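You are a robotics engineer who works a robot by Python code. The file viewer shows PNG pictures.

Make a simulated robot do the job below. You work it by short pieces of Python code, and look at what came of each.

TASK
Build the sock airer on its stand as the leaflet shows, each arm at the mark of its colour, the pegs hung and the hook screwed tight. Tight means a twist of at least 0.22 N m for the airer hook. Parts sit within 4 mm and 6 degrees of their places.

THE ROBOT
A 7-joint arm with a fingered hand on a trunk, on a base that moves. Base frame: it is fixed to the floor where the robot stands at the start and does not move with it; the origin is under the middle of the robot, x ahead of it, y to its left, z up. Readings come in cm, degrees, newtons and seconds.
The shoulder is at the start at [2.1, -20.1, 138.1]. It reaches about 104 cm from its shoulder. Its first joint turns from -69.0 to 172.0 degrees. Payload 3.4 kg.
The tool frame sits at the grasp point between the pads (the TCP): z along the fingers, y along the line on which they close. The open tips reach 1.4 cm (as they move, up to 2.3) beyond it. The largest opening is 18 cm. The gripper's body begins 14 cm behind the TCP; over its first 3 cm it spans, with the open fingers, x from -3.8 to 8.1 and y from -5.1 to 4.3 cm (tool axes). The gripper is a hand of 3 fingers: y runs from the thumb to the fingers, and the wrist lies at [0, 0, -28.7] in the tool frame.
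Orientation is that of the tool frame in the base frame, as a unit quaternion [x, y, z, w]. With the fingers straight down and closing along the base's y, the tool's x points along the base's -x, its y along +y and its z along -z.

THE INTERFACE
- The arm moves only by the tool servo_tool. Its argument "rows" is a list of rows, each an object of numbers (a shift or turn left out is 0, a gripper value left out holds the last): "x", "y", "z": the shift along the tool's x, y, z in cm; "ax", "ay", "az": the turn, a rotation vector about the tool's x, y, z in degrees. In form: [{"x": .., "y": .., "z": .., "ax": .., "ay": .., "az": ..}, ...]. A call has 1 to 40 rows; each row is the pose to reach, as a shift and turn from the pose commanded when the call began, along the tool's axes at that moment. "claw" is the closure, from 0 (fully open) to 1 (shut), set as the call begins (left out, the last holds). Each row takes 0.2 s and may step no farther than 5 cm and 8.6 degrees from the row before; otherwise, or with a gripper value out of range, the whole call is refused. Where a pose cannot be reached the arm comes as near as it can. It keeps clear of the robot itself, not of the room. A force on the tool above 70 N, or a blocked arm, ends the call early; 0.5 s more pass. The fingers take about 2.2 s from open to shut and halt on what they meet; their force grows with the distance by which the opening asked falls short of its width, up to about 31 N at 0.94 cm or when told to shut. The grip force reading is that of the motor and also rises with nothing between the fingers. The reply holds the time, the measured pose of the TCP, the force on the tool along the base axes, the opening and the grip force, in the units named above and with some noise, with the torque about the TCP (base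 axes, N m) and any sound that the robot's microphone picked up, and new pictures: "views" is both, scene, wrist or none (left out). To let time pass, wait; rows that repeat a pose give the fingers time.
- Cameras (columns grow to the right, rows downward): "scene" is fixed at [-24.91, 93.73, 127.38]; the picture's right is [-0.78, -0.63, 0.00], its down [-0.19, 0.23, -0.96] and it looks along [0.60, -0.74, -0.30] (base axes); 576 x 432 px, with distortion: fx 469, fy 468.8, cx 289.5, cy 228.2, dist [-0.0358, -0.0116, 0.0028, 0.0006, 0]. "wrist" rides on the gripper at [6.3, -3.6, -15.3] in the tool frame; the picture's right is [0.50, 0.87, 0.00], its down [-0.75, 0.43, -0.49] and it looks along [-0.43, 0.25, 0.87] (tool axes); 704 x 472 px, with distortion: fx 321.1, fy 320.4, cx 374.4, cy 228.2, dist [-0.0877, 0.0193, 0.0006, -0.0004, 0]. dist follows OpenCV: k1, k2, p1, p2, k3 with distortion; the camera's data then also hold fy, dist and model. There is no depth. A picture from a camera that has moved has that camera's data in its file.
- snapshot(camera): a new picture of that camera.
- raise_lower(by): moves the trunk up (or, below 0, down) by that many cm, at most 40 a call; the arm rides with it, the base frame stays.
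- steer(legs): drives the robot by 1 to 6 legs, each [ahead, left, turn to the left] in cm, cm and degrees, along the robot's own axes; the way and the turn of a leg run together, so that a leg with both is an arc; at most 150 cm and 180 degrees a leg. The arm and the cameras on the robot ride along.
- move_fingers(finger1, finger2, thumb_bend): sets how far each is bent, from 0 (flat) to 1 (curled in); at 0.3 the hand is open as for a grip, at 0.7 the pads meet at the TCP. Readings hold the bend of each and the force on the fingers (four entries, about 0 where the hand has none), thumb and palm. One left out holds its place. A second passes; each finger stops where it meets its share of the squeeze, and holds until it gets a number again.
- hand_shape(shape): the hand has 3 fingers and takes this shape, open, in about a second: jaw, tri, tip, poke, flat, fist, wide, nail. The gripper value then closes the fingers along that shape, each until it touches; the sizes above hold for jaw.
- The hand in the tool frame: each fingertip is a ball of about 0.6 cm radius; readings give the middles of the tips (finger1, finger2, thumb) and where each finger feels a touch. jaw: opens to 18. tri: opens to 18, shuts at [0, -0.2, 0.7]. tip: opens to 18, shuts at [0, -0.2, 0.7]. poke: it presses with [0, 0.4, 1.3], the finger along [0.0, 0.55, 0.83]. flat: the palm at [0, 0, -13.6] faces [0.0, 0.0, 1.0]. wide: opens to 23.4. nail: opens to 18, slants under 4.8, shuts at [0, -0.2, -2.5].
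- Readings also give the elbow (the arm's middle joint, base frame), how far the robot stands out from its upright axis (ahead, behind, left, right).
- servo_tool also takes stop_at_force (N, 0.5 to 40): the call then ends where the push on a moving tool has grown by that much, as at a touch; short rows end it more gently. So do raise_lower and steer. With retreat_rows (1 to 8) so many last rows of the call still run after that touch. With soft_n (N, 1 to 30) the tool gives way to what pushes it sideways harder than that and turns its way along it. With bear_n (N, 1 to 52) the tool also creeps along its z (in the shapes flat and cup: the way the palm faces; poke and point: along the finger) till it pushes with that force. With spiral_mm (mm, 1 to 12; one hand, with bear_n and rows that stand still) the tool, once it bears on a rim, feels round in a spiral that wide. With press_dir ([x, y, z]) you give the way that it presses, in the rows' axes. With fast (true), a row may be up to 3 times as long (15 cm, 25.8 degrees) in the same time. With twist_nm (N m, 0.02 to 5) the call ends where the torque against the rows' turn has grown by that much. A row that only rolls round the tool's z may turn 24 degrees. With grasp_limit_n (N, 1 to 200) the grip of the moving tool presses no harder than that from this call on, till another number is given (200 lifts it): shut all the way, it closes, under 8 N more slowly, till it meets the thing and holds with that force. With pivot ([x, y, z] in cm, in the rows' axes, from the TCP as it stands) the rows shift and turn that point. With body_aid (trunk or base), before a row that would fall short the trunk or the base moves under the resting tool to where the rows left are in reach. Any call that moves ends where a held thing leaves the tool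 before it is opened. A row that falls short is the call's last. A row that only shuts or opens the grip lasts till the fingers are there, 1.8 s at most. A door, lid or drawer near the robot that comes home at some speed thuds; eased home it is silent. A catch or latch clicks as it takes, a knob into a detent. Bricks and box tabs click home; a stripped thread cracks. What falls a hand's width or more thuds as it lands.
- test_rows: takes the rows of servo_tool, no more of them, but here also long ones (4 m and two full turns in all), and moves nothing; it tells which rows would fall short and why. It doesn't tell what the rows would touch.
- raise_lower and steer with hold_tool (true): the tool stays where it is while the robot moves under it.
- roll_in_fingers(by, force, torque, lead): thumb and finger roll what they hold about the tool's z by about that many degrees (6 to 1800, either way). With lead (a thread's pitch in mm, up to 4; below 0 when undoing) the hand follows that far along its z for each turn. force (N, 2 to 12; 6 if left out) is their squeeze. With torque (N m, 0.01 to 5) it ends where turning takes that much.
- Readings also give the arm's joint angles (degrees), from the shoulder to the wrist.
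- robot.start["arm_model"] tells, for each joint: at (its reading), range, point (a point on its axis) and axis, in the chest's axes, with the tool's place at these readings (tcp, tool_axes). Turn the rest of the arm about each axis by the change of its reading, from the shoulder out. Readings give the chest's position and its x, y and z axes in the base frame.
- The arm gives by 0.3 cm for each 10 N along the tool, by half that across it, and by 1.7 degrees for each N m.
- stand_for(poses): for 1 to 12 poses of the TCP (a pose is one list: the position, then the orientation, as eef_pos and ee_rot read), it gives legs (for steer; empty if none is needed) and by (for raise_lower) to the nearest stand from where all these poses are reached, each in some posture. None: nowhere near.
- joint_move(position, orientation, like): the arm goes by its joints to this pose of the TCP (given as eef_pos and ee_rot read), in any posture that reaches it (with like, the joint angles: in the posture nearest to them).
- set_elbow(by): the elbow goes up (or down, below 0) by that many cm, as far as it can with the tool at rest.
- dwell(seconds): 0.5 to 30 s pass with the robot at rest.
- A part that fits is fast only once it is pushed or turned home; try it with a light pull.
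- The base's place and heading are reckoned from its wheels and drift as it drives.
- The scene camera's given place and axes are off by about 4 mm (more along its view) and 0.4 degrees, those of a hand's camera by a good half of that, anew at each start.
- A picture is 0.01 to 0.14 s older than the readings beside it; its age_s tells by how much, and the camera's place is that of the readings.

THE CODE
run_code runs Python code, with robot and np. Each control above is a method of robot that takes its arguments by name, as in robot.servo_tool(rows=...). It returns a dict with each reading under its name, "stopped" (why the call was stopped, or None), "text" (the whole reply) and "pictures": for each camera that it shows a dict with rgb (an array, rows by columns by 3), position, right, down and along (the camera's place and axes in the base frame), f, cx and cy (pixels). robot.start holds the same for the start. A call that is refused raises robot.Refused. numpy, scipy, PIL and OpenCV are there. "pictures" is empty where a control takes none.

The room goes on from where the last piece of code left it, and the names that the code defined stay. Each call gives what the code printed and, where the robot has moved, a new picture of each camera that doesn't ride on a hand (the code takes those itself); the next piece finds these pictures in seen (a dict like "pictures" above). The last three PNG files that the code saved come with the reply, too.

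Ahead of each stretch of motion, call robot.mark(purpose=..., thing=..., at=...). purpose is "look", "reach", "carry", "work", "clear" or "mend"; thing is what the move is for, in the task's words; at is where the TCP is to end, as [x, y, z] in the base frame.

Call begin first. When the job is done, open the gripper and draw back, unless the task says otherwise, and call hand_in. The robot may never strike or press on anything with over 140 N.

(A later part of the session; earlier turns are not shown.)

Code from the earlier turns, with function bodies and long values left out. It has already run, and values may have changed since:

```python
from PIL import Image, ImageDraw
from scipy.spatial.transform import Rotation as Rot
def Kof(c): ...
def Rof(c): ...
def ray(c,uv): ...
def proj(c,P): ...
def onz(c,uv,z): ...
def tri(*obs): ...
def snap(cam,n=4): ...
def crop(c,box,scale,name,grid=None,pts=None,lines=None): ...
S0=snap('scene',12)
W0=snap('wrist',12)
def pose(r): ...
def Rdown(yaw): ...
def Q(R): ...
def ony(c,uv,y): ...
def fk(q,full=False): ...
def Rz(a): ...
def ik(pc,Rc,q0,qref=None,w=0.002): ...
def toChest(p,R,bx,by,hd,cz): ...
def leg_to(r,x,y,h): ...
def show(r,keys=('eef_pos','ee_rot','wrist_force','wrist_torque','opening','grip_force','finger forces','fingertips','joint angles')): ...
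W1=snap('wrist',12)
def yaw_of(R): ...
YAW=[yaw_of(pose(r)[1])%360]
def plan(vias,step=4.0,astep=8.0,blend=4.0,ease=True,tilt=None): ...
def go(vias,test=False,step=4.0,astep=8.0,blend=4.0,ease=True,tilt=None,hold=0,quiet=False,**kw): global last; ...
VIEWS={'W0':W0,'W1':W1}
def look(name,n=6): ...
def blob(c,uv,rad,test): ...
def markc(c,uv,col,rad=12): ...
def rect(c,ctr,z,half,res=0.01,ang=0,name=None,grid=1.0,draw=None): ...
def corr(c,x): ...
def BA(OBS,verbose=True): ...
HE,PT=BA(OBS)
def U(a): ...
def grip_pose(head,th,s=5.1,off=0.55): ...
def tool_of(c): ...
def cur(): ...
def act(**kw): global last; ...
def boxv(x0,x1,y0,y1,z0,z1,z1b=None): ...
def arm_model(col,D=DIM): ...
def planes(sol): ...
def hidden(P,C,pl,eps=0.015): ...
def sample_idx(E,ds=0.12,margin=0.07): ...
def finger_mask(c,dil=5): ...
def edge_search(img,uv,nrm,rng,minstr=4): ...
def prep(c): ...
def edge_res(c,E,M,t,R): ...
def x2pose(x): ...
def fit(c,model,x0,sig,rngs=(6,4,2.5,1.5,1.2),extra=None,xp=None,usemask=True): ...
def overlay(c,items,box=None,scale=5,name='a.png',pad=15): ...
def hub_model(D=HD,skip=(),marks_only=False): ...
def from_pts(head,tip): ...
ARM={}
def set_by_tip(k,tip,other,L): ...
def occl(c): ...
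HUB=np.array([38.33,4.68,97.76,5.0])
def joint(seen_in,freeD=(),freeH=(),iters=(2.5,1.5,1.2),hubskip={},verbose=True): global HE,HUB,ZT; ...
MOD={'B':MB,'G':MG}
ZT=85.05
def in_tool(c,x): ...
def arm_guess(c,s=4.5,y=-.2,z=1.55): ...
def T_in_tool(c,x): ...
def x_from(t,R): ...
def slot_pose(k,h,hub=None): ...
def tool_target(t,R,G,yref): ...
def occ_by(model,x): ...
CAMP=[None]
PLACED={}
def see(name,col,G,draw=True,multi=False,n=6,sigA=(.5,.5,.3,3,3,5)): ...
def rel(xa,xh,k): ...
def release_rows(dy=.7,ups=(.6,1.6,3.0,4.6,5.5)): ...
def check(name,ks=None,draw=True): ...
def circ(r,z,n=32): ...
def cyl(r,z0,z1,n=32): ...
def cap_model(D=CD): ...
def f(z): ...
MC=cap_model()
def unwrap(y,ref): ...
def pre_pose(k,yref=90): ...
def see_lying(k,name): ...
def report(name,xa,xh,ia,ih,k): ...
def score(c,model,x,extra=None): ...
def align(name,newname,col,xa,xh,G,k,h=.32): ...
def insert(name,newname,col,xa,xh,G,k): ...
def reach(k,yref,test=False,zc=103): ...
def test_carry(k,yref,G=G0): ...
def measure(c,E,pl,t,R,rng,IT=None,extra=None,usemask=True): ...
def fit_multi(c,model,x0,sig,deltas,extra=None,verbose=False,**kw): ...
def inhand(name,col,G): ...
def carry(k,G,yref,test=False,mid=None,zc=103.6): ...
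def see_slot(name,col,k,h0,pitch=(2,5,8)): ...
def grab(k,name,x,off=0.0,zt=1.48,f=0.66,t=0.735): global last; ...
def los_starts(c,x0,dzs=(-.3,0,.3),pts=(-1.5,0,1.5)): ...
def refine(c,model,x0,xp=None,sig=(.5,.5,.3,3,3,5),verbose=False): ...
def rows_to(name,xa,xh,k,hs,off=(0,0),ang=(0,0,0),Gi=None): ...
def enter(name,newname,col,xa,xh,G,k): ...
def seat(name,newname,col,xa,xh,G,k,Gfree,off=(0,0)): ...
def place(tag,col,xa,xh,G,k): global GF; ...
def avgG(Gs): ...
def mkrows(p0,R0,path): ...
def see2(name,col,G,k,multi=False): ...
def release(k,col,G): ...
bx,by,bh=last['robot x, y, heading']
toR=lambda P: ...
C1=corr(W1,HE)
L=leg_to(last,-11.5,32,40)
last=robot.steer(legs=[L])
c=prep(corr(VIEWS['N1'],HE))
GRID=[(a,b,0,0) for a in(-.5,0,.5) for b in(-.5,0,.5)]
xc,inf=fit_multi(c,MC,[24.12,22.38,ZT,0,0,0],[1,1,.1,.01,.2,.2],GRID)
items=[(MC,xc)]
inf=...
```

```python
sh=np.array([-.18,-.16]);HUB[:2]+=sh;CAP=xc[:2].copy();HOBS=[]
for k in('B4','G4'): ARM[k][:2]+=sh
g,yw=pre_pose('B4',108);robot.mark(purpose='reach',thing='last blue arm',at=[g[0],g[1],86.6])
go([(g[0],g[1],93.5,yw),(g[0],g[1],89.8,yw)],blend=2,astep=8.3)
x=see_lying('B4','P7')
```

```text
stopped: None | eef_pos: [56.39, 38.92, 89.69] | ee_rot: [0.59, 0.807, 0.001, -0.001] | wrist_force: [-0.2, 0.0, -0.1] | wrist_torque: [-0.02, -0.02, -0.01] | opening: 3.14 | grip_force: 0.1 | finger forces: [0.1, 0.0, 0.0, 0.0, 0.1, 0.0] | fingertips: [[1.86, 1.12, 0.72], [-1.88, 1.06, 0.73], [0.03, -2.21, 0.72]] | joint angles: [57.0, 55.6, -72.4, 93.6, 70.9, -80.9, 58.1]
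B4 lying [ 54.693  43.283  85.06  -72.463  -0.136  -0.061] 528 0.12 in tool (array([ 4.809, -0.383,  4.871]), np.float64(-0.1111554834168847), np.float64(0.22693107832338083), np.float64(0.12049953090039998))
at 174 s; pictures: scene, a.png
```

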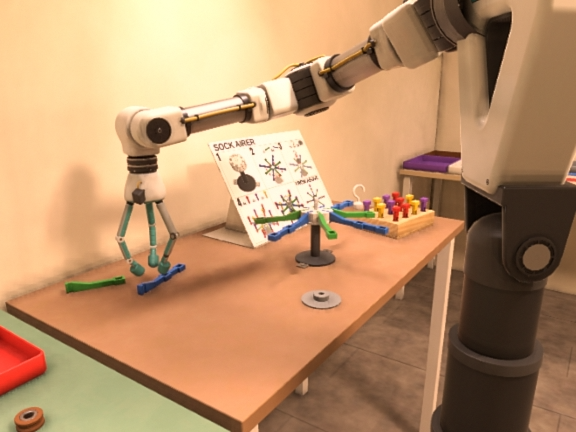

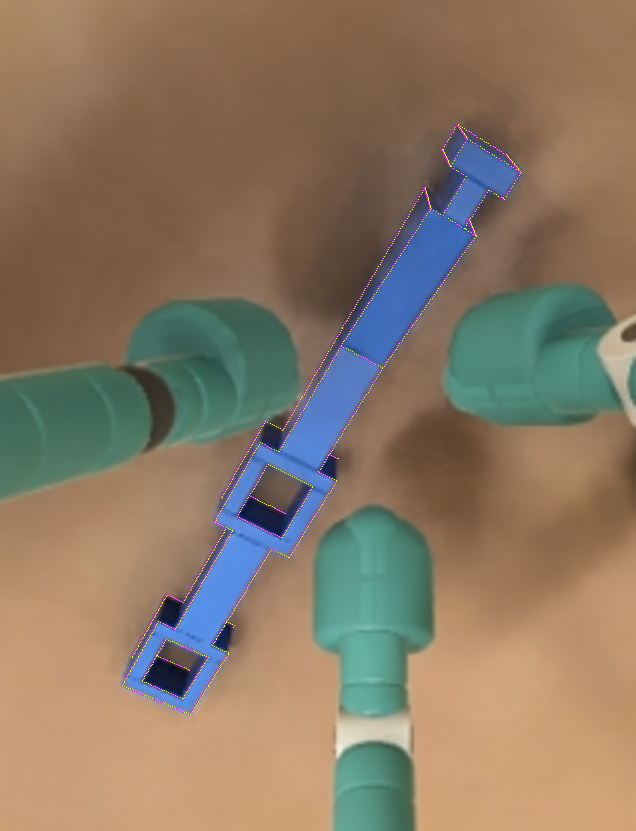

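```python
print('leaflet top',tri((S0,(208.5,143)),(W1,(286,452.5))),'bottom',onz(corr(W1,HE),(363,272),85))
G=grab('B4','P7',x,off=-.03,f=0.66,t=0.737)
carry(0,G,185,test=True)
```

```text
leaflet top (array([ 70.504,  10.256, 111.757]), [array([1. , 2.1]), array([-1. ,  5.1])]) bottom [55.429  9.274 85.   ]
stopped: None | eef_pos: [55.96, 38.39, 86.35] | ee_rot: [0.59, 0.807, 0.002, 0.0] | wrist_force: [0.0, 0.4, 1.3] | wrist_torque: [0.02, 0.02, -0.01] | opening: 3.16 | grip_force: 0.0 | finger forces: [0.0, 0.2, 0.0, 0.1, 0.5, 0.1] | fingertips: [[1.86, 1.12, 0.72], [-1.88, 1.06, 0.73], [0.03, -2.21, 0.72]] | joint angles: [54.2, 54.7, -73.1, 91.7, 68.9, -77.6, 57.7]
before closing [ 4.926 -0.085  1.531 -1.224  0.424  0.239] 572 0.12
stopped: None | eef_pos: [55.88, 38.26, 86.6] | ee_rot: [0.59, 0.807, 0.002, 0.0] | wrist_force: [-0.4, 0.4, -0.5] | wrist_torque: [-0.02, -0.04, -0.01] | opening: 3.13 | grip_force: 0.0 | finger forces: [0.0, 0.0, 0.0, 0.1, 0.1, 0.0] | fingertips: [[1.86, 1.12, 0.72], [-1.88, 1.06, 0.73], [0.03, -2.21, 0.72]] | joint angles: [54.0, 55.0, -73.1, 92.2, 68.9, -77.6, 57.9]
stopped: None | eef_pos: [56.03, 38.42, 86.64] | ee_rot: [0.59, 0.807, 0.003, -0.001] | wrist_force: [0.0, -0.1, 0.7] | wrist_torque: [-0.02, -0.02, -0.02] | opening: 0.74 | grip_force: 10.6 | finger forces: [5.7, 5.3, 0.0, 0.0, 10.4, 0.0] | fingertips: [[1.42, 0.79, 0.78], [-1.42, 0.77, 0.82], [0.07, -0.89, 0.84]] | joint angles: [54.1, 55.0, -73.0, 92.2, 68.9, -77.6, 57.9]
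[[1.34, 0.43, 0.79], [-1.4, 0.4, 0.85], [0.06, -0.61, 0.76]] [0.66, 0.66, 0.69]
held [ 4.877  0.034  1.674 -0.265  0.477  0.357] 513 0.11
[ 46.123   5.123 100.563] 185.07796952315 [-0.359  0.476  0.001]
16 rows: every row is in reach
at 178 s; pictures: scene, b.png
```

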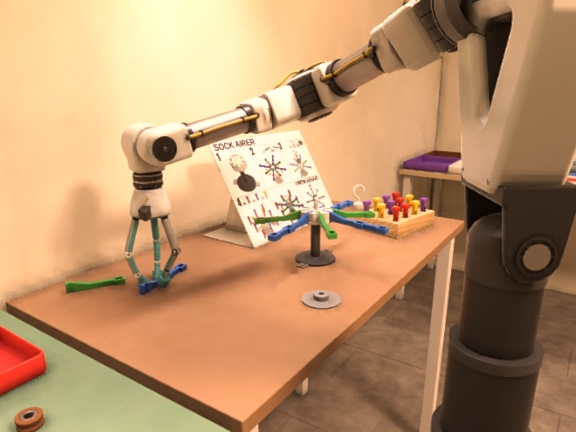

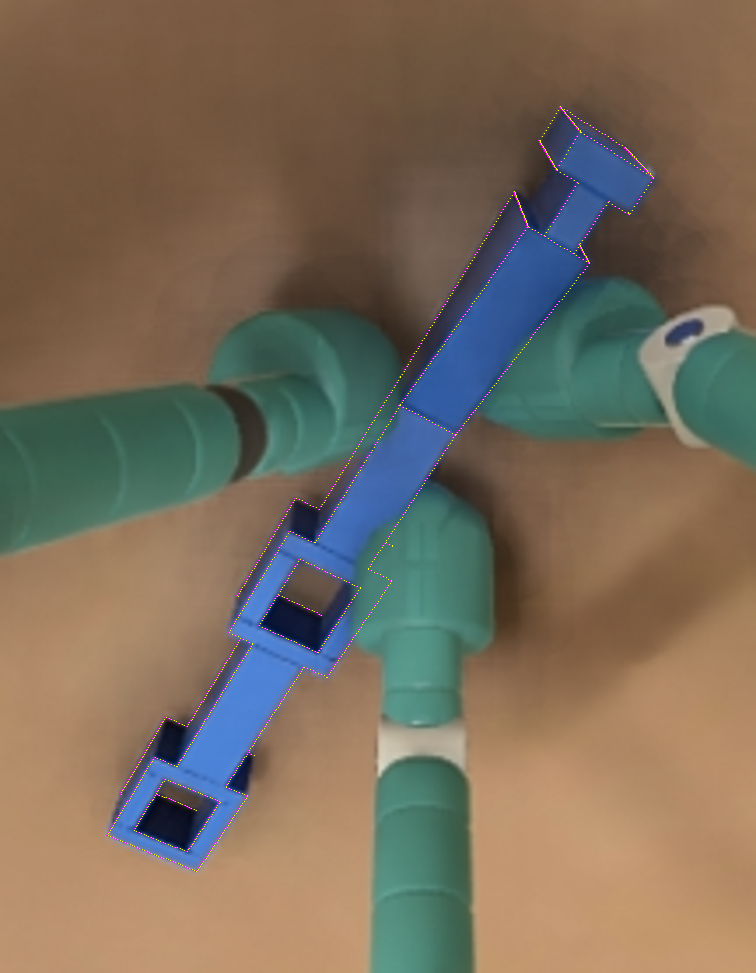

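```python
carry(0,G,185)
xa,xh,G=see2('J7a','B',G,0,True)
if abs(rel(xa,xh,0)[:2]).max()<.7: xa,xh,G,n=place('J7','B',xa,xh,G,0)
```

```text
[ 46.123   5.123 100.563] 185.07796952315 [-0.359  0.476  0.001]
stopped: None | eef_pos: [46.17, 5.24, 100.55] | ee_rot: [-0.041, 0.999, 0.0, -0.004] | wrist_force: [0.5, -1.3, 0.5] | wrist_torque: [0.01, -0.02, 0.0] | opening: 0.71 | grip_force: 10.8 | finger forces: [5.6, 5.0, 0.0, 0.0, 10.7, 0.0] | fingertips: [[1.29, 0.67, 0.65], [-1.36, 0.72, 0.85], [0.02, -1.15, 0.76]] | joint angles: [55.5, 109.8, -78.4, 126.4, 86.4, -66.5, -37.1]
J7a hub [38.343  4.46  97.78   4.771] fit 462 0.17 353 0.13 | rel [-0.138 -0.263  1.472  1.248  1.735  4.363] | tool [ 4.964 -0.268  1.401  1.319 -1.351 -4.303]
J7b hub [38.371  4.593 97.722  4.749] fit 481 0.17 336 0.12 | rel [-0.088 -0.05   0.379  0.507  0.215  0.133] | tool [ 5.015 -0.295  1.291  1.4   -1.624 -4.333]
J7c hub [38.303  4.641 97.635  4.705] fit 475 0.17 318 0.11 | rel [-0.034  0.098  0.267  0.02   0.143  0.072] | tool [ 4.993 -0.286  1.336  1.387 -1.526 -4.315]
stopped: None | eef_pos: [46.32, 5.46, 98.51] | ee_rot: [-0.03, 0.999, -0.039, 0.016] | wrist_force: [0.7, 0.0, -0.1] | wrist_torque: [0.0, 0.0, 0.0] | opening: 0.71 | grip_force: 11.1 | finger forces: [5.7, 5.2, 0.0, 0.0, 10.7, 0.1] | fingertips: [[1.32, 0.58, 0.65], [-1.36, 0.72, 0.85], [0.02, -1.15, 0.76]] | joint angles: [52.6, 107.3, -79.8, 128.3, 77.5, -66.4, -28.5]
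J7d hub [38.291  4.553 97.763  4.682] fit 472 0.17 325 0.12 | rel [ 0.006 -0.052 -0.684  0.009  0.018 -0.147] | tool [ 4.988 -0.285  1.358  1.394 -1.566 -4.329]
stopped: None | eef_pos: [46.02, 5.53, 96.94] | ee_rot: [-0.03, 0.999, -0.039, 0.016] | wrist_force: [-1.3, 0.9, 0.5] | wrist_torque: [-0.04, 0.09, -0.02] | opening: 0.7 | grip_force: 11.3 | finger forces: [6.4, 5.0, 0.0, 0.0, 10.7, 0.0] | fingertips: [[1.32, 0.58, 0.65], [-1.36, 0.72, 0.85], [0.02, -1.15, 0.76]] | joint angles: [51.4, 106.3, -81.3, 127.5, 75.7, -64.4, -27.7]
J7e hub [38.272  4.583 97.744  4.834] fit 471 0.17 349 0.12 | rel [ 0.031 -0.037 -2.27  -0.367  1.553 -0.473] | tool [ 4.914 -0.234  1.386  1.111 -3.124 -4.073]
at 187 s; pictures: scene, a.png
```

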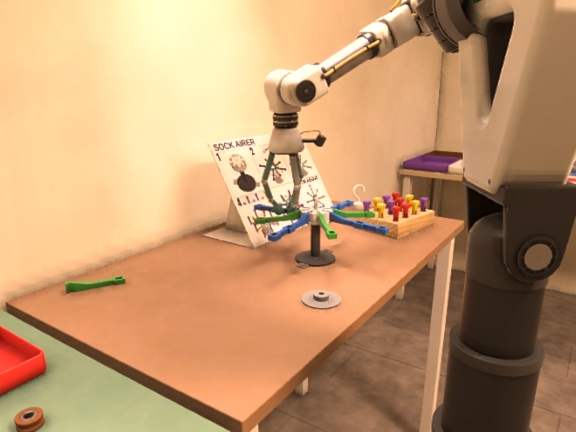

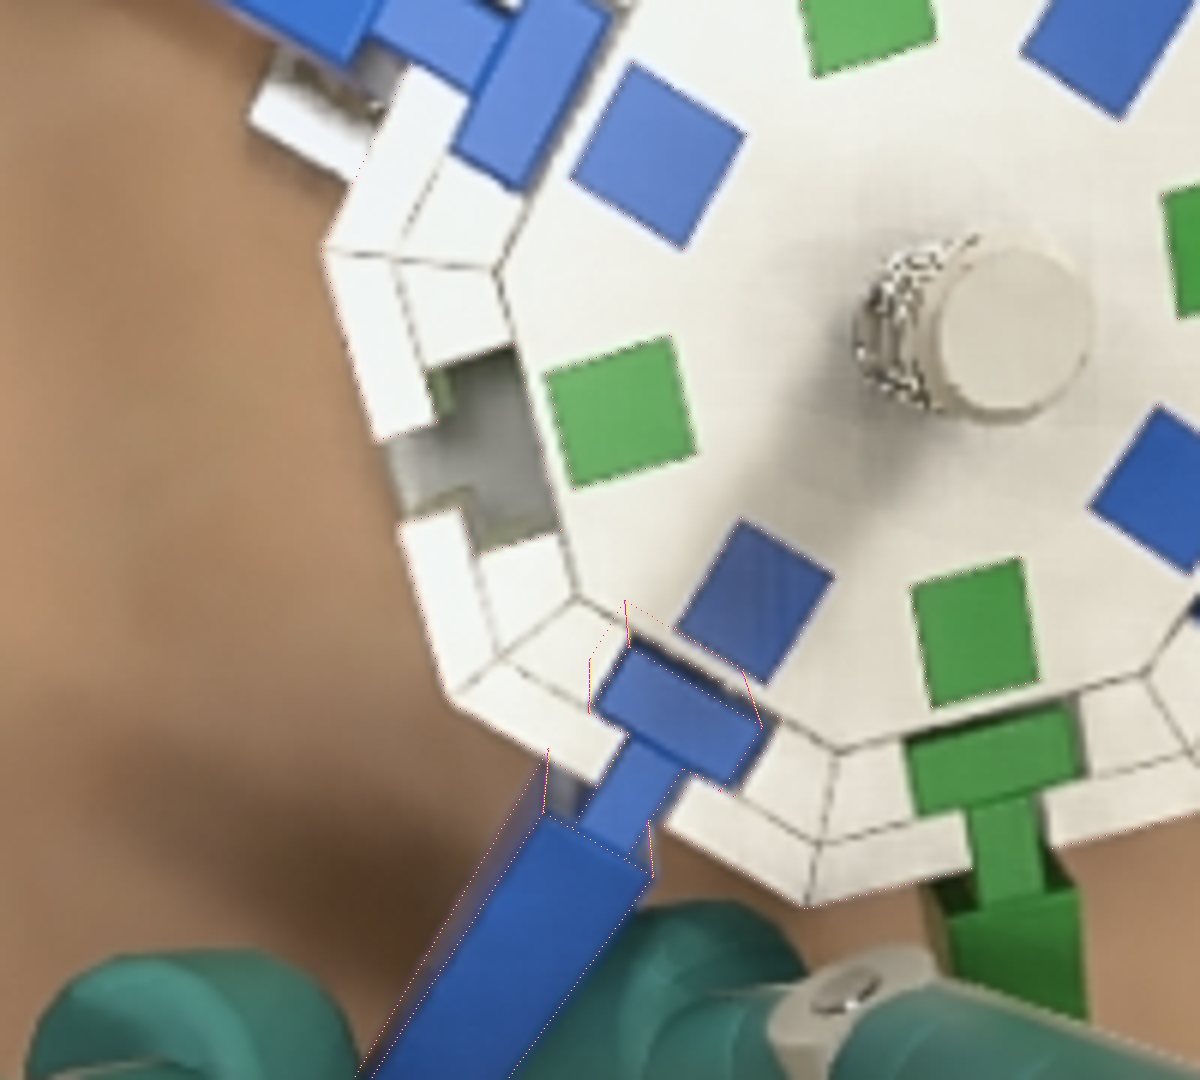

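```python
release(0,'B',G);check('C7',[0])
HUB[:2]=[38.31,4.56];ARM['G4'][:2]+=[.15,.1]
t=reach('G4',66,test=True)
if t.startswith('every'):
    reach('G4',66);x=see_lying('G4','P8')
```

```text
stopped: None | eef_pos: [46.47, 5.91, 101.36] | ee_rot: [-0.03, 0.999, -0.039, 0.016] | wrist_force: [-0.6, -0.9, -0.3] | wrist_torque: [-0.04, -0.02, -0.01] | opening: 2.92 | grip_force: 0.1 | finger forces: [0.0, 0.0, 0.1, 0.0, 0.1, 0.1] | fingertips: [[1.9, 0.97, 0.73], [-1.93, 1.02, 0.66], [0.02, -2.27, 0.78]] | joint angles: [55.3, 108.3, -77.3, 129.4, 80.5, -70.7, -29.5]
hub [38.384  4.538 97.757  4.695  0.039  0.001] 330 0.1
0 rel [-0.039 -0.034 -2.138 -0.013  2.619  0.261] 451 0.16
17 rows: every row is in reach
stopped: None | eef_pos: [65.88, 47.82, 90.11] | ee_rot: [0.838, 0.545, 0.002, -0.003] | wrist_force: [0.4, 0.8, 0.4] | wrist_torque: [-0.02, 0.0, 0.01] | opening: 2.92 | grip_force: 0.2 | finger forces: [0.0, 0.0, 0.0, 0.1, 0.1, 0.0] | fingertips: [[1.9, 0.97, 0.73], [-1.93, 1.02, 0.66], [0.02, -2.27, 0.78]] | joint angles: [65.3, 33.5, -70.2, 55.3, 70.0, -82.3, 82.6]
G4 lying [  67.721   52.41    85.009 -114.088    0.048   -0.09 ] 408 0.15 in tool (array([ 4.826, -0.213,  5.054]), np.float64(-0.061988103642893776), np.float64(0.46571329572414466), np.float64(-0.0033249501997294826))
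at 195 s; pictures: scene, a.png
```

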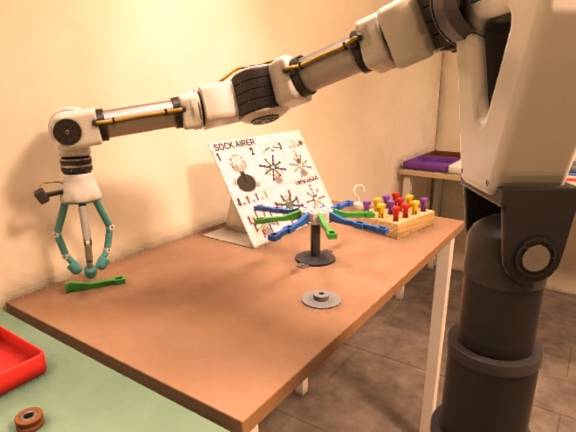

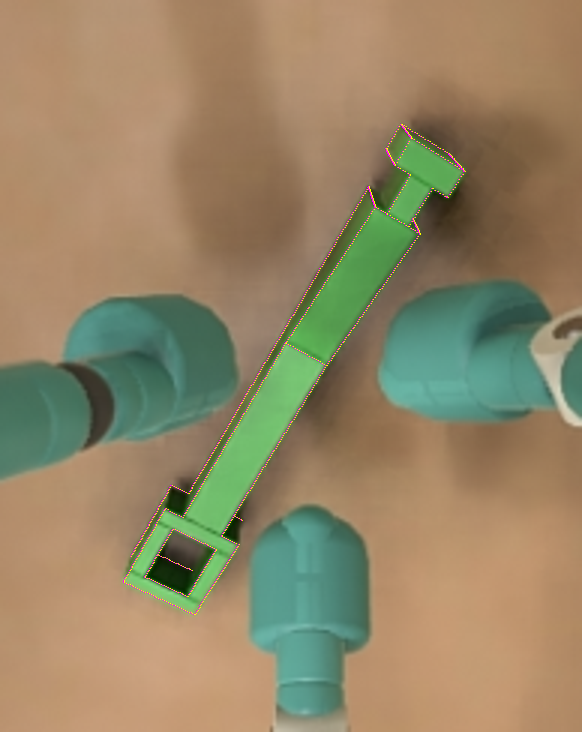

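```python
G=grab('G4','P8',x,off=-.05,f=0.658,t=0.738);GP=G
carry(7,G,140,test=True)
```

```text
stopped: None | eef_pos: [65.59, 47.84, 86.63] | ee_rot: [0.838, 0.545, -0.002, 0.001] | wrist_force: [-0.9, 0.4, 0.0] | wrist_torque: [0.01, 0.02, 0.0] | opening: 2.92 | grip_force: 0.1 | finger forces: [0.0, 0.0, 0.1, 0.1, 0.0, 0.0] | fingertips: [[1.9, 0.97, 0.73], [-1.93, 1.02, 0.66], [0.02, -2.27, 0.78]] | joint angles: [63.7, 30.6, -70.6, 49.9, 69.0, -79.7, 80.6]
before closing [ 4.965 -0.041  1.695  0.046 -0.147  0.173] 428 0.11
stopped: None | eef_pos: [65.58, 47.89, 86.55] | ee_rot: [0.838, 0.545, -0.003, 0.0] | wrist_force: [0.0, -1.5, 0.2] | wrist_torque: [0.01, -0.04, -0.01] | opening: 2.92 | grip_force: 0.1 | finger forces: [0.4, 0.1, 0.1, 0.0, 0.1, 0.0] | fingertips: [[1.9, 0.97, 0.73], [-1.93, 1.02, 0.66], [0.02, -2.27, 0.78]] | joint angles: [63.6, 30.4, -70.6, 49.7, 69.0, -79.5, 80.5]
stopped: None | eef_pos: [65.54, 47.88, 86.54] | ee_rot: [0.838, 0.545, -0.002, 0.001] | wrist_force: [0.9, -0.3, 1.5] | wrist_torque: [-0.04, 0.01, 0.02] | opening: 0.98 | grip_force: 8.2 | finger forces: [3.8, 5.6, 0.0, 0.0, 8.7, 0.0] | fingertips: [[1.85, 0.79, 0.6], [-1.52, 1.07, 0.79], [0.02, -0.84, 0.82]] | joint angles: [63.6, 30.4, -70.6, 49.7, 68.9, -79.6, 80.6]
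[[1.71, 0.39, 0.6], [-1.51, 0.45, 0.82], [-0.04, -0.48, 0.85]] [0.65, 0.65, 0.69]
held [ 5.044 -0.2    1.533  2.729  0.002 -0.51 ] 374 0.14
[ 44.456  -0.667 100.463] 137.08084145648223 [ 0.509 -0.022  0.   ]
20 rows: every row is in reach
at 199 s; pictures: scene, b.png
```

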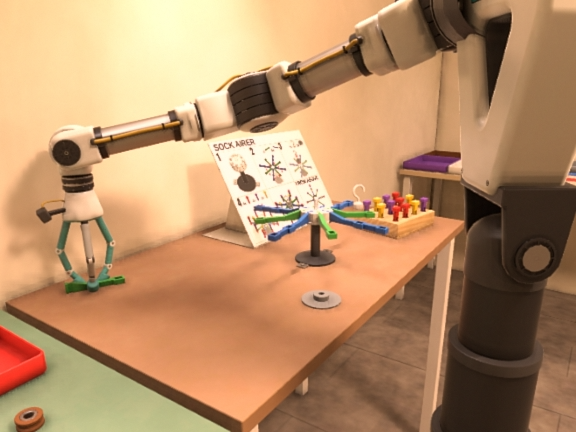

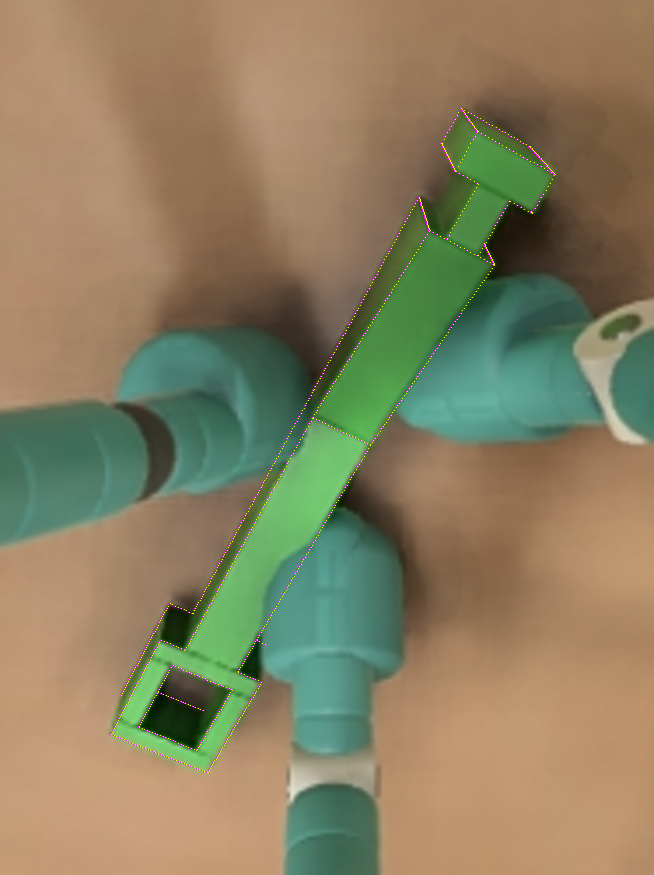

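```python
carry(7,G,140)
xa,xh,G=see2('J8a','G',G,7,True)
```

```text
[ 44.456  -0.667 100.463] 137.08084145648223 [ 0.509 -0.022  0.   ]
stopped: None | eef_pos: [44.45, -0.69, 99.93] | ee_rot: [0.366, 0.931, -0.003, -0.001] | wrist_force: [-0.6, -1.0, 0.2] | wrist_torque: [-0.01, 0.0, 0.0] | opening: 1.06 | grip_force: 8.4 | finger forces: [3.6, 5.5, 0.0, 0.0, 8.9, 0.1] | fingertips: [[1.94, 0.74, 0.56], [-1.37, 0.79, 0.82], [0.01, -0.95, 0.83]] | joint angles: [52.1, 116.5, -81.4, 125.6, 88.0, -59.9, 3.0]
J8a hub [38.266  4.612 97.696  4.775] fit 323 0.16 307 0.12 | rel [ 0.013 -0.208  0.853  0.334  0.371  4.414] | tool [ 5.106 -0.325  1.546  2.943 -0.406 -4.677]
at 204 s; pictures: scene, a.png
```

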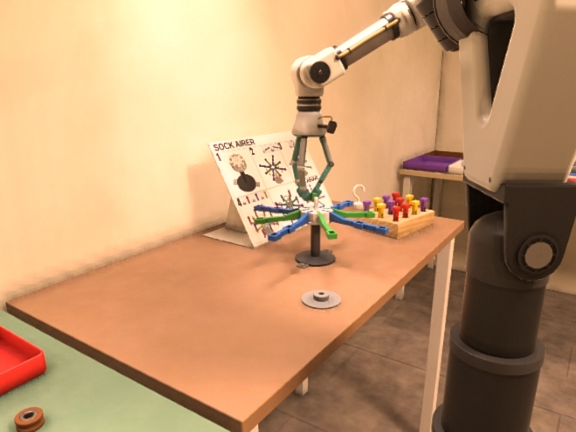

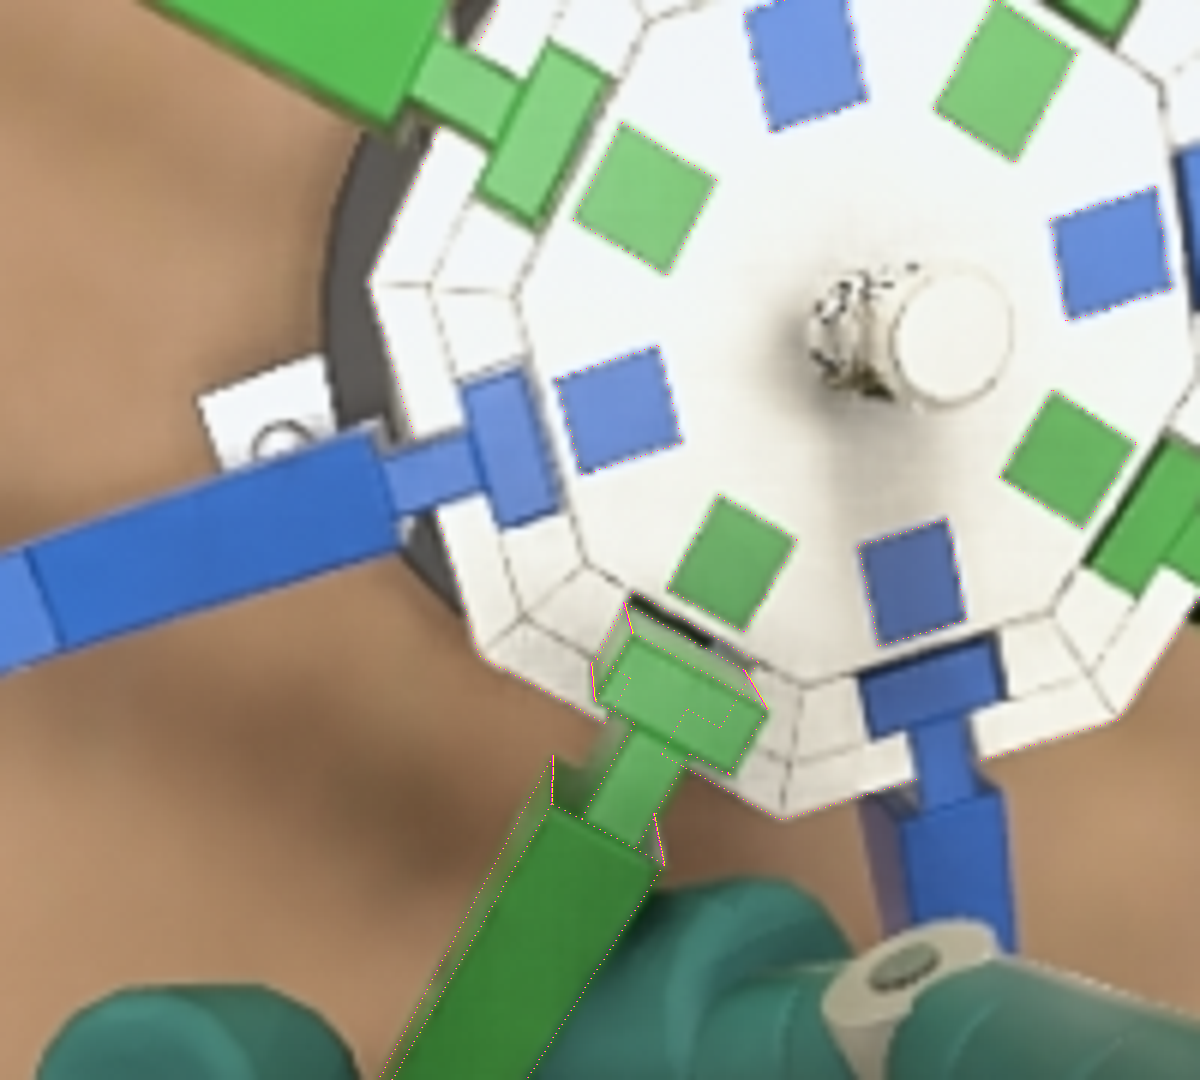

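```python
xa,xh,G,n=place('J8','G',xa,xh,G,7)
```

```text
J8b hub [38.173  4.545 97.748  4.783] fit 324 0.23 297 0.13 | rel [-0.003 -0.084  0.42   0.064  0.034 -0.041] | tool [ 5.103 -0.329  1.553  2.959 -0.374 -4.659]
J8c hub [38.278  4.543 97.704  4.642] fit 318 0.2 297 0.12 | rel [-0.048  0.038  0.163  0.094  0.071  0.144] | tool [ 5.121 -0.332  1.526  2.939 -0.404 -4.733]
stopped: None | eef_pos: [44.69, -0.34, 98.68] | ee_rot: [0.371, 0.928, -0.041, -0.008] | wrist_force: [0.6, -1.1, 0.3] | wrist_torque: [-0.02, 0.02, -0.01] | opening: 1.06 | grip_force: 9.0 | finger forces: [3.3, 5.5, 0.1, 0.0, 9.1, 0.1] | fingertips: [[1.9, 0.58, 0.57], [-1.37, 0.79, 0.82], [0.04, -1.14, 0.79]] | joint angles: [50.4, 112.5, -79.8, 124.3, 86.0, -64.5, 7.0]
J8d hub [38.26   4.665 97.642  4.667] fit 317 0.19 283 0.14 | rel [-0.031  0.048 -0.533  0.268 -0.184 -0.041] | tool [ 5.122 -0.402  1.536  3.572 -0.493 -4.704]
stopped: None | eef_pos: [44.62, -0.41, 96.72] | ee_rot: [0.367, 0.929, -0.04, -0.011] | wrist_force: [0.4, 0.2, 1.0] | wrist_torque: [-0.02, 0.02, 0.0] | opening: 1.11 | grip_force: 9.1 | finger forces: [3.6, 5.5, 0.0, 0.0, 9.1, 0.0] | fingertips: [[1.9, 0.58, 0.57], [-1.37, 0.79, 0.82], [0.04, -1.14, 0.79]] | joint angles: [49.5, 111.2, -81.6, 123.0, 85.1, -62.2, 6.5]
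J8e hub [38.276  4.474 97.736  4.728] fit 329 0.18 303 0.12 | rel [-0.031  0.011 -2.322  0.119  0.452 -0.619] | tool [ 5.127 -0.345  1.544  2.941 -0.674 -4.042]
at 209 s; pictures: scene, a.png
```

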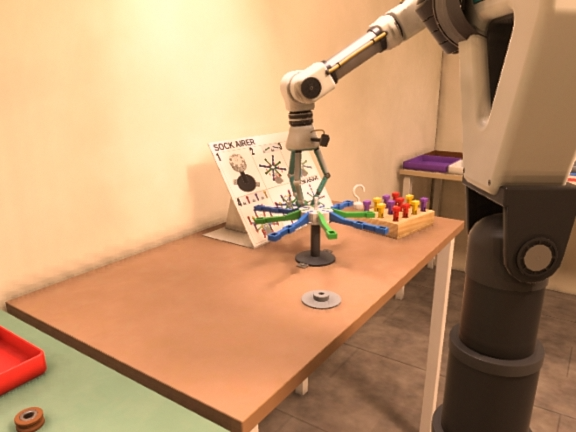

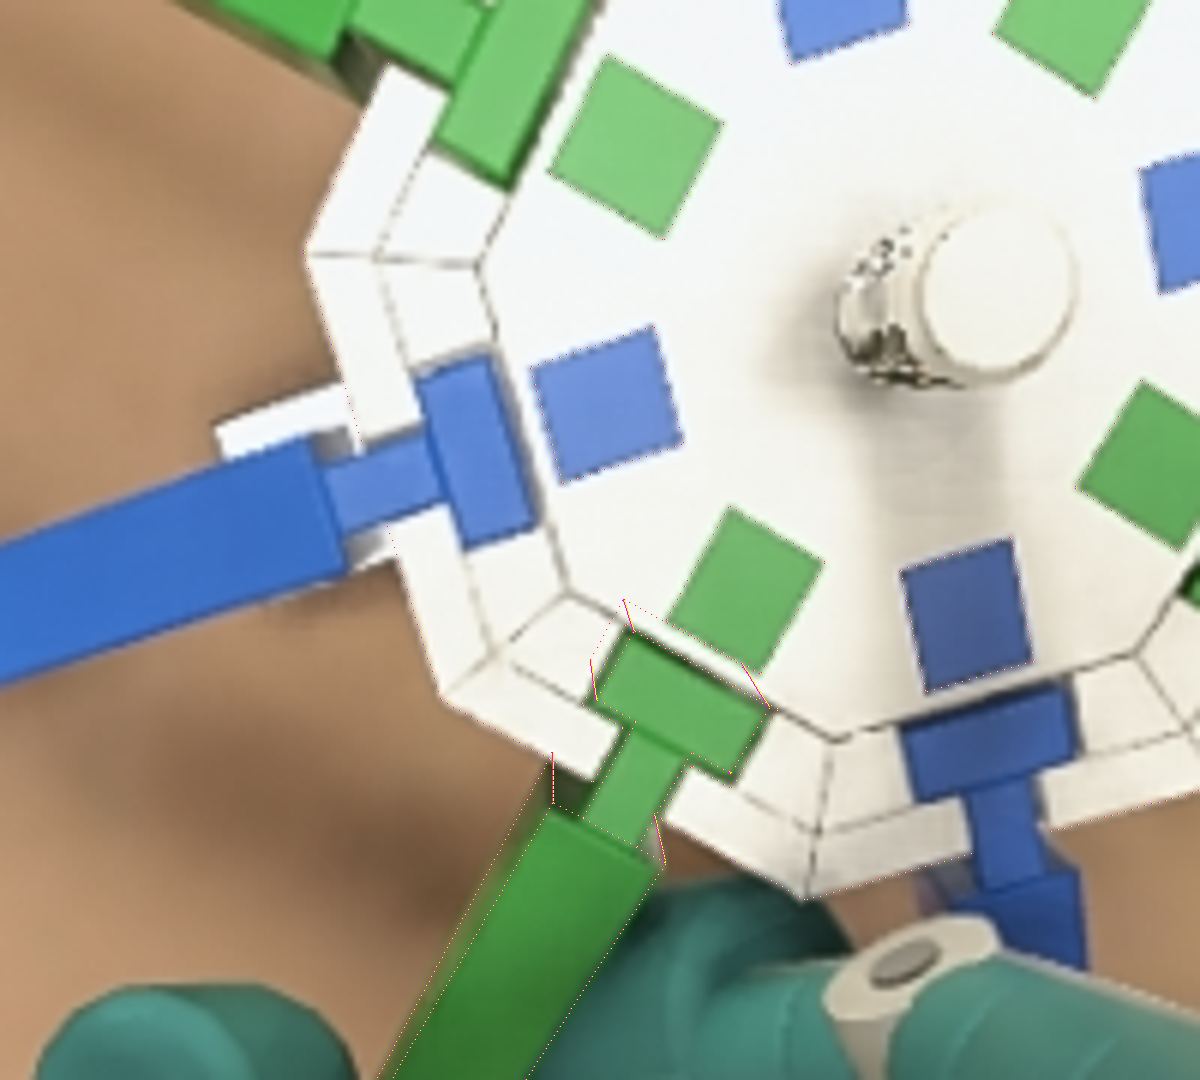

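```python
dy=float(np.clip((G[0]+G[1]@[G[0][0],0,.7])[1]+.55,0.2,.9));p,R,y=cur();d=U(y-90)*dy-U(y)*.5
path=[(p,R),(p+d*.5+[0,0,.1],R),(p+d+[0,0,.35],R)]+[(p+d+[0,0,u],R) for u in(1.0,2.1,3.6)]
E0=Rot.from_matrix(Rdown(y).T@R).as_rotvec()
path+=[(p+d+[-a,a,u],Rdown(y)@Rot.from_rotvec(E0*f).as_matrix()) for u,a,f in((5.5,.3,.6),(7.5,1.2,.25),(8.6,2.2,0),(9,2.6,0))]
robot.mark(purpose='clear',thing='last green arm seated in its slot',at=path[-1][0].tolist())
act(rows=mkrows(p,R,path),claw=0.83,stop_at_force=6);PLACED[7]='G';HUB[:2]=[38.27,4.56]
check('C8')
```

```text
stopped: None | eef_pos: [42.69, 1.96, 105.92] | ee_rot: [0.368, 0.93, -0.002, 0.001] | wrist_force: [0.3, -0.3, -0.7] | wrist_torque: [0.02, -0.01, -0.04] | opening: 3.19 | grip_force: 0.1 | finger forces: [0.0, 0.1, 0.1, 0.1, 0.0, 0.0] | fingertips: [[1.94, 1.11, 0.74], [-1.9, 0.99, 0.68], [0.05, -2.2, 0.71]] | joint angles: [55.0, 120.2, -74.0, 132.2, 92.2, -67.9, 6.4]
hub [38.344  4.51  97.757  4.733  0.059 -0.029] 367 0.1
6 rel [-0.008  0.07  -2.239 -0.064  2.335  1.003] 480 0.14
4 rel [-0.043 -0.021 -2.117  1.333  1.317  1.164] 81 0.25
5 rel [-0.015  0.005 -2.257  0.021  2.407  0.129] 239 0.16
1 rel [ 0.012 -0.022 -2.28   0.19   2.336  1.234] 334 0.14
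2 rel [-0.026 -0.005 -2.159 -0.075  2.639 -0.422] 475 0.2
3 rel [ 0.042  0.01  -2.133  0.143  0.736  0.278] 114 0.21
0 rel [ 0.013 -0.029 -2.236 -0.055  2.559 -0.4  ] 375 0.16
7 rel [-0.057  0.065 -2.31  -0.291  1.398  0.114] 294 0.16
at 214 s; pictures: scene, a.png
```

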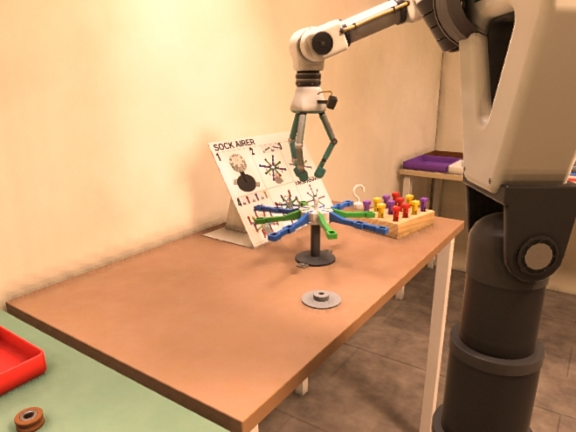

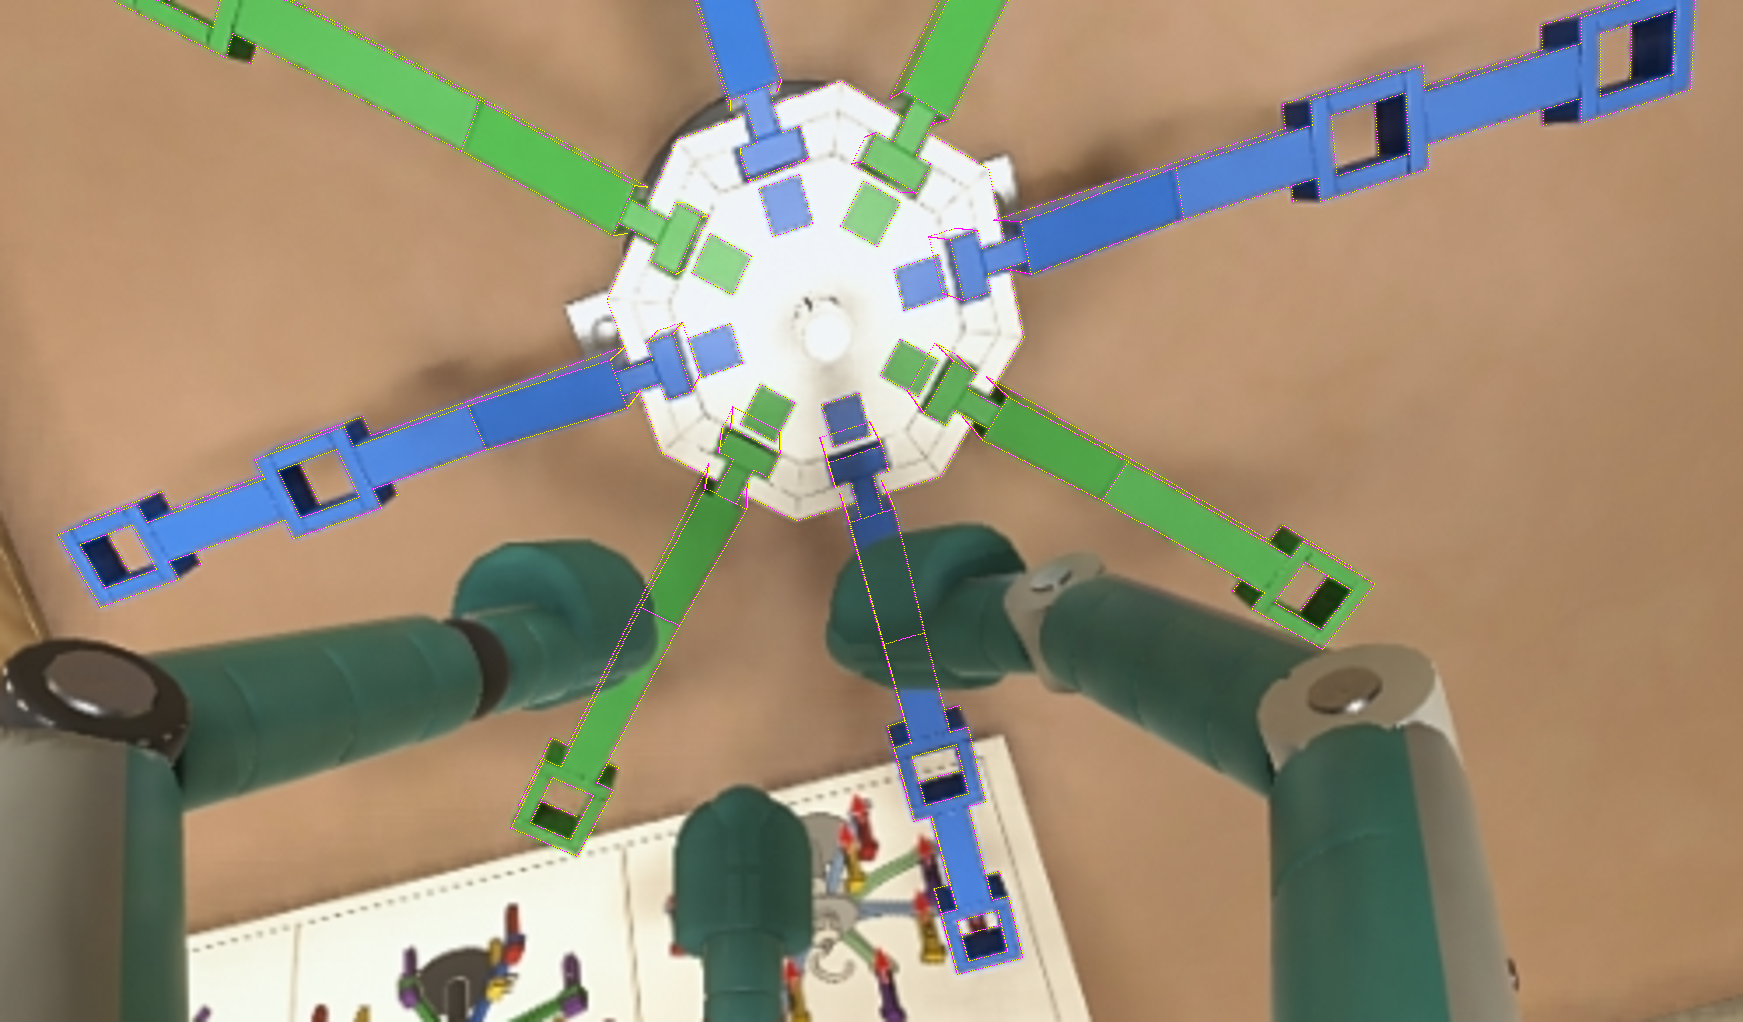

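```python
L=leg_to(last,-13.6,-1.6,10);print(L)
robot.mark(purpose='reach',thing='cap (base moves to a stand that reaches cap, hook and pegs)',at=[42.7,2,105.9])
last=robot.steer(legs=[L],hold_tool=True);show(last);print(last['robot x, y, heading'],last['elbow'])
def find_hub(name,sigxy=1.0,draw=True,arms=()):
    c=prep(corr(look(name,6),HE));CAMP[0]=c['position'];mh=hub_model(skip=tuple(range(8)))
    xh,ih=fit_multi(c,hub_model(marks_only=True),[*HUB,0,0],[sigxy,sigxy,.08,2,.2,.2],[(a,b,0,0) for a in(-.6,0,.6) for b in(-.6,0,.6)],rngs=(7,5,3,1.5),usemask=False)
    xh,ih=fit(c,mh,xh,[sigxy,sigxy,.08,2,.2,.2],rngs=(2.5,1.5,1.2),xp=[*HUB,0,0]);print('hub',xh,ih['n'],ih['med'])
    if draw: overlay(c,[(mh,xh)],scale=6)
    return xh
xh=find_hub('N2')
```

```text
[-16.105510945176437, -29.76044357928411, -29.1]
stopped: None | eef_pos: [43.25, 1.94, 105.86] | ee_rot: [0.369, 0.929, -0.003, 0.001] | wrist_force: [0.9, -0.4, 0.3] | wrist_torque: [0.02, -0.02, -0.01] | opening: 3.19 | grip_force: 0.2 | finger forces: [0.0, 0.1, 0.0, 0.0, 0.0, 0.0] | fingertips: [[1.94, 1.11, 0.74], [-1.9, 0.99, 0.68], [0.05, -2.2, 0.71]] | joint angles: [69.6, 27.9, -68.8, 104.6, 74.5, -105.3, 34.5]
[-13.62, -1.46, 9.8] [27.81, -30.1, 126.31]
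hub [38.163  4.617 97.782  4.422  0.039  0.013] 365 0.09
at 222 s; pictures: scene, a.png
```

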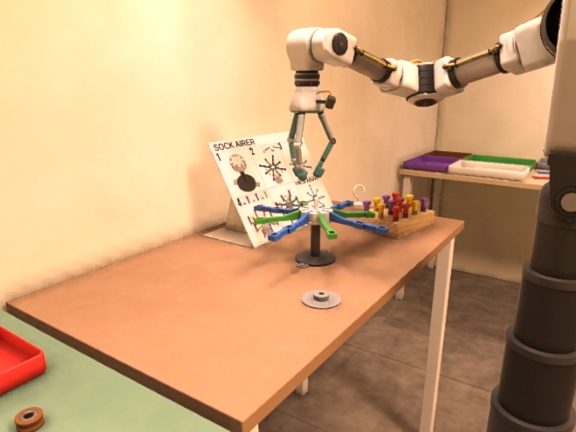

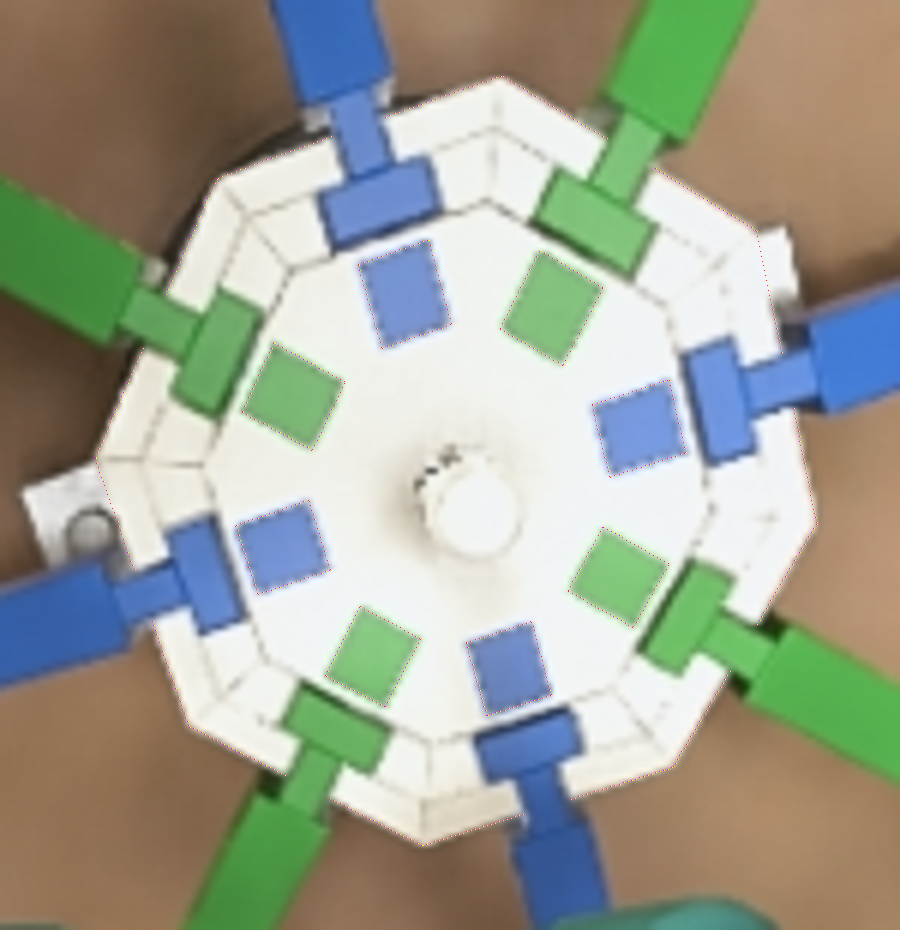

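```python
HUBB=HUB.copy();HUB=np.r_[xh[:2],97.74,xh[3]]
def mapf(P,src,dst): return dst[:2]+Rz(dst[3]-src[3])[:2,:2]@(np.array(P)[:2]-src[:2])
HUBA=np.array([38.418,4.642,97.73,4.81]);HUBB=np.array([38.3,4.55,97.73,4.73])
CAP=mapf(CAP+[.08,.08],HUBB,HUB);print(CAP)
hd=dict(HOBS);ims=[]
for n in['J7e','J8e','J8a']:
    c=prep(corr(VIEWS[n],HE));x_=hd[n];u,v=proj(c,x_[:3]+[0,0,1.6])
    L=[proj(c,x_[:3]+np.array(e)) for e in circ(.5,0)]+[proj(c,x_[:3]+np.array(e)) for e in circ(.45,3.0)]
    ims.append(crop(c,(u-30,v-30,u+30,v+30),9,None,lines=L))
im=Image.new('RGB',(1640,540));[im.paste(a,(550*i,0)) for i,a in enumerate(ims)];im.save('a.png')
a=crop(corr(VIEWS['C1'],HE),(260,345,320,425),10,None,grid=10);b=crop(W0,(340,210,390,275),12,None,grid=10)
im=Image.new('RGB',(1220,800));im.paste(a,(0,0));im.paste(b,(610,0));im.save('b.png')
crop(W1,(20,20,115,80),14,'c.png',grid=10)
```

```text
[24.001 22.487]
at 222 s; pictures: a.png, b.png, c.png
```

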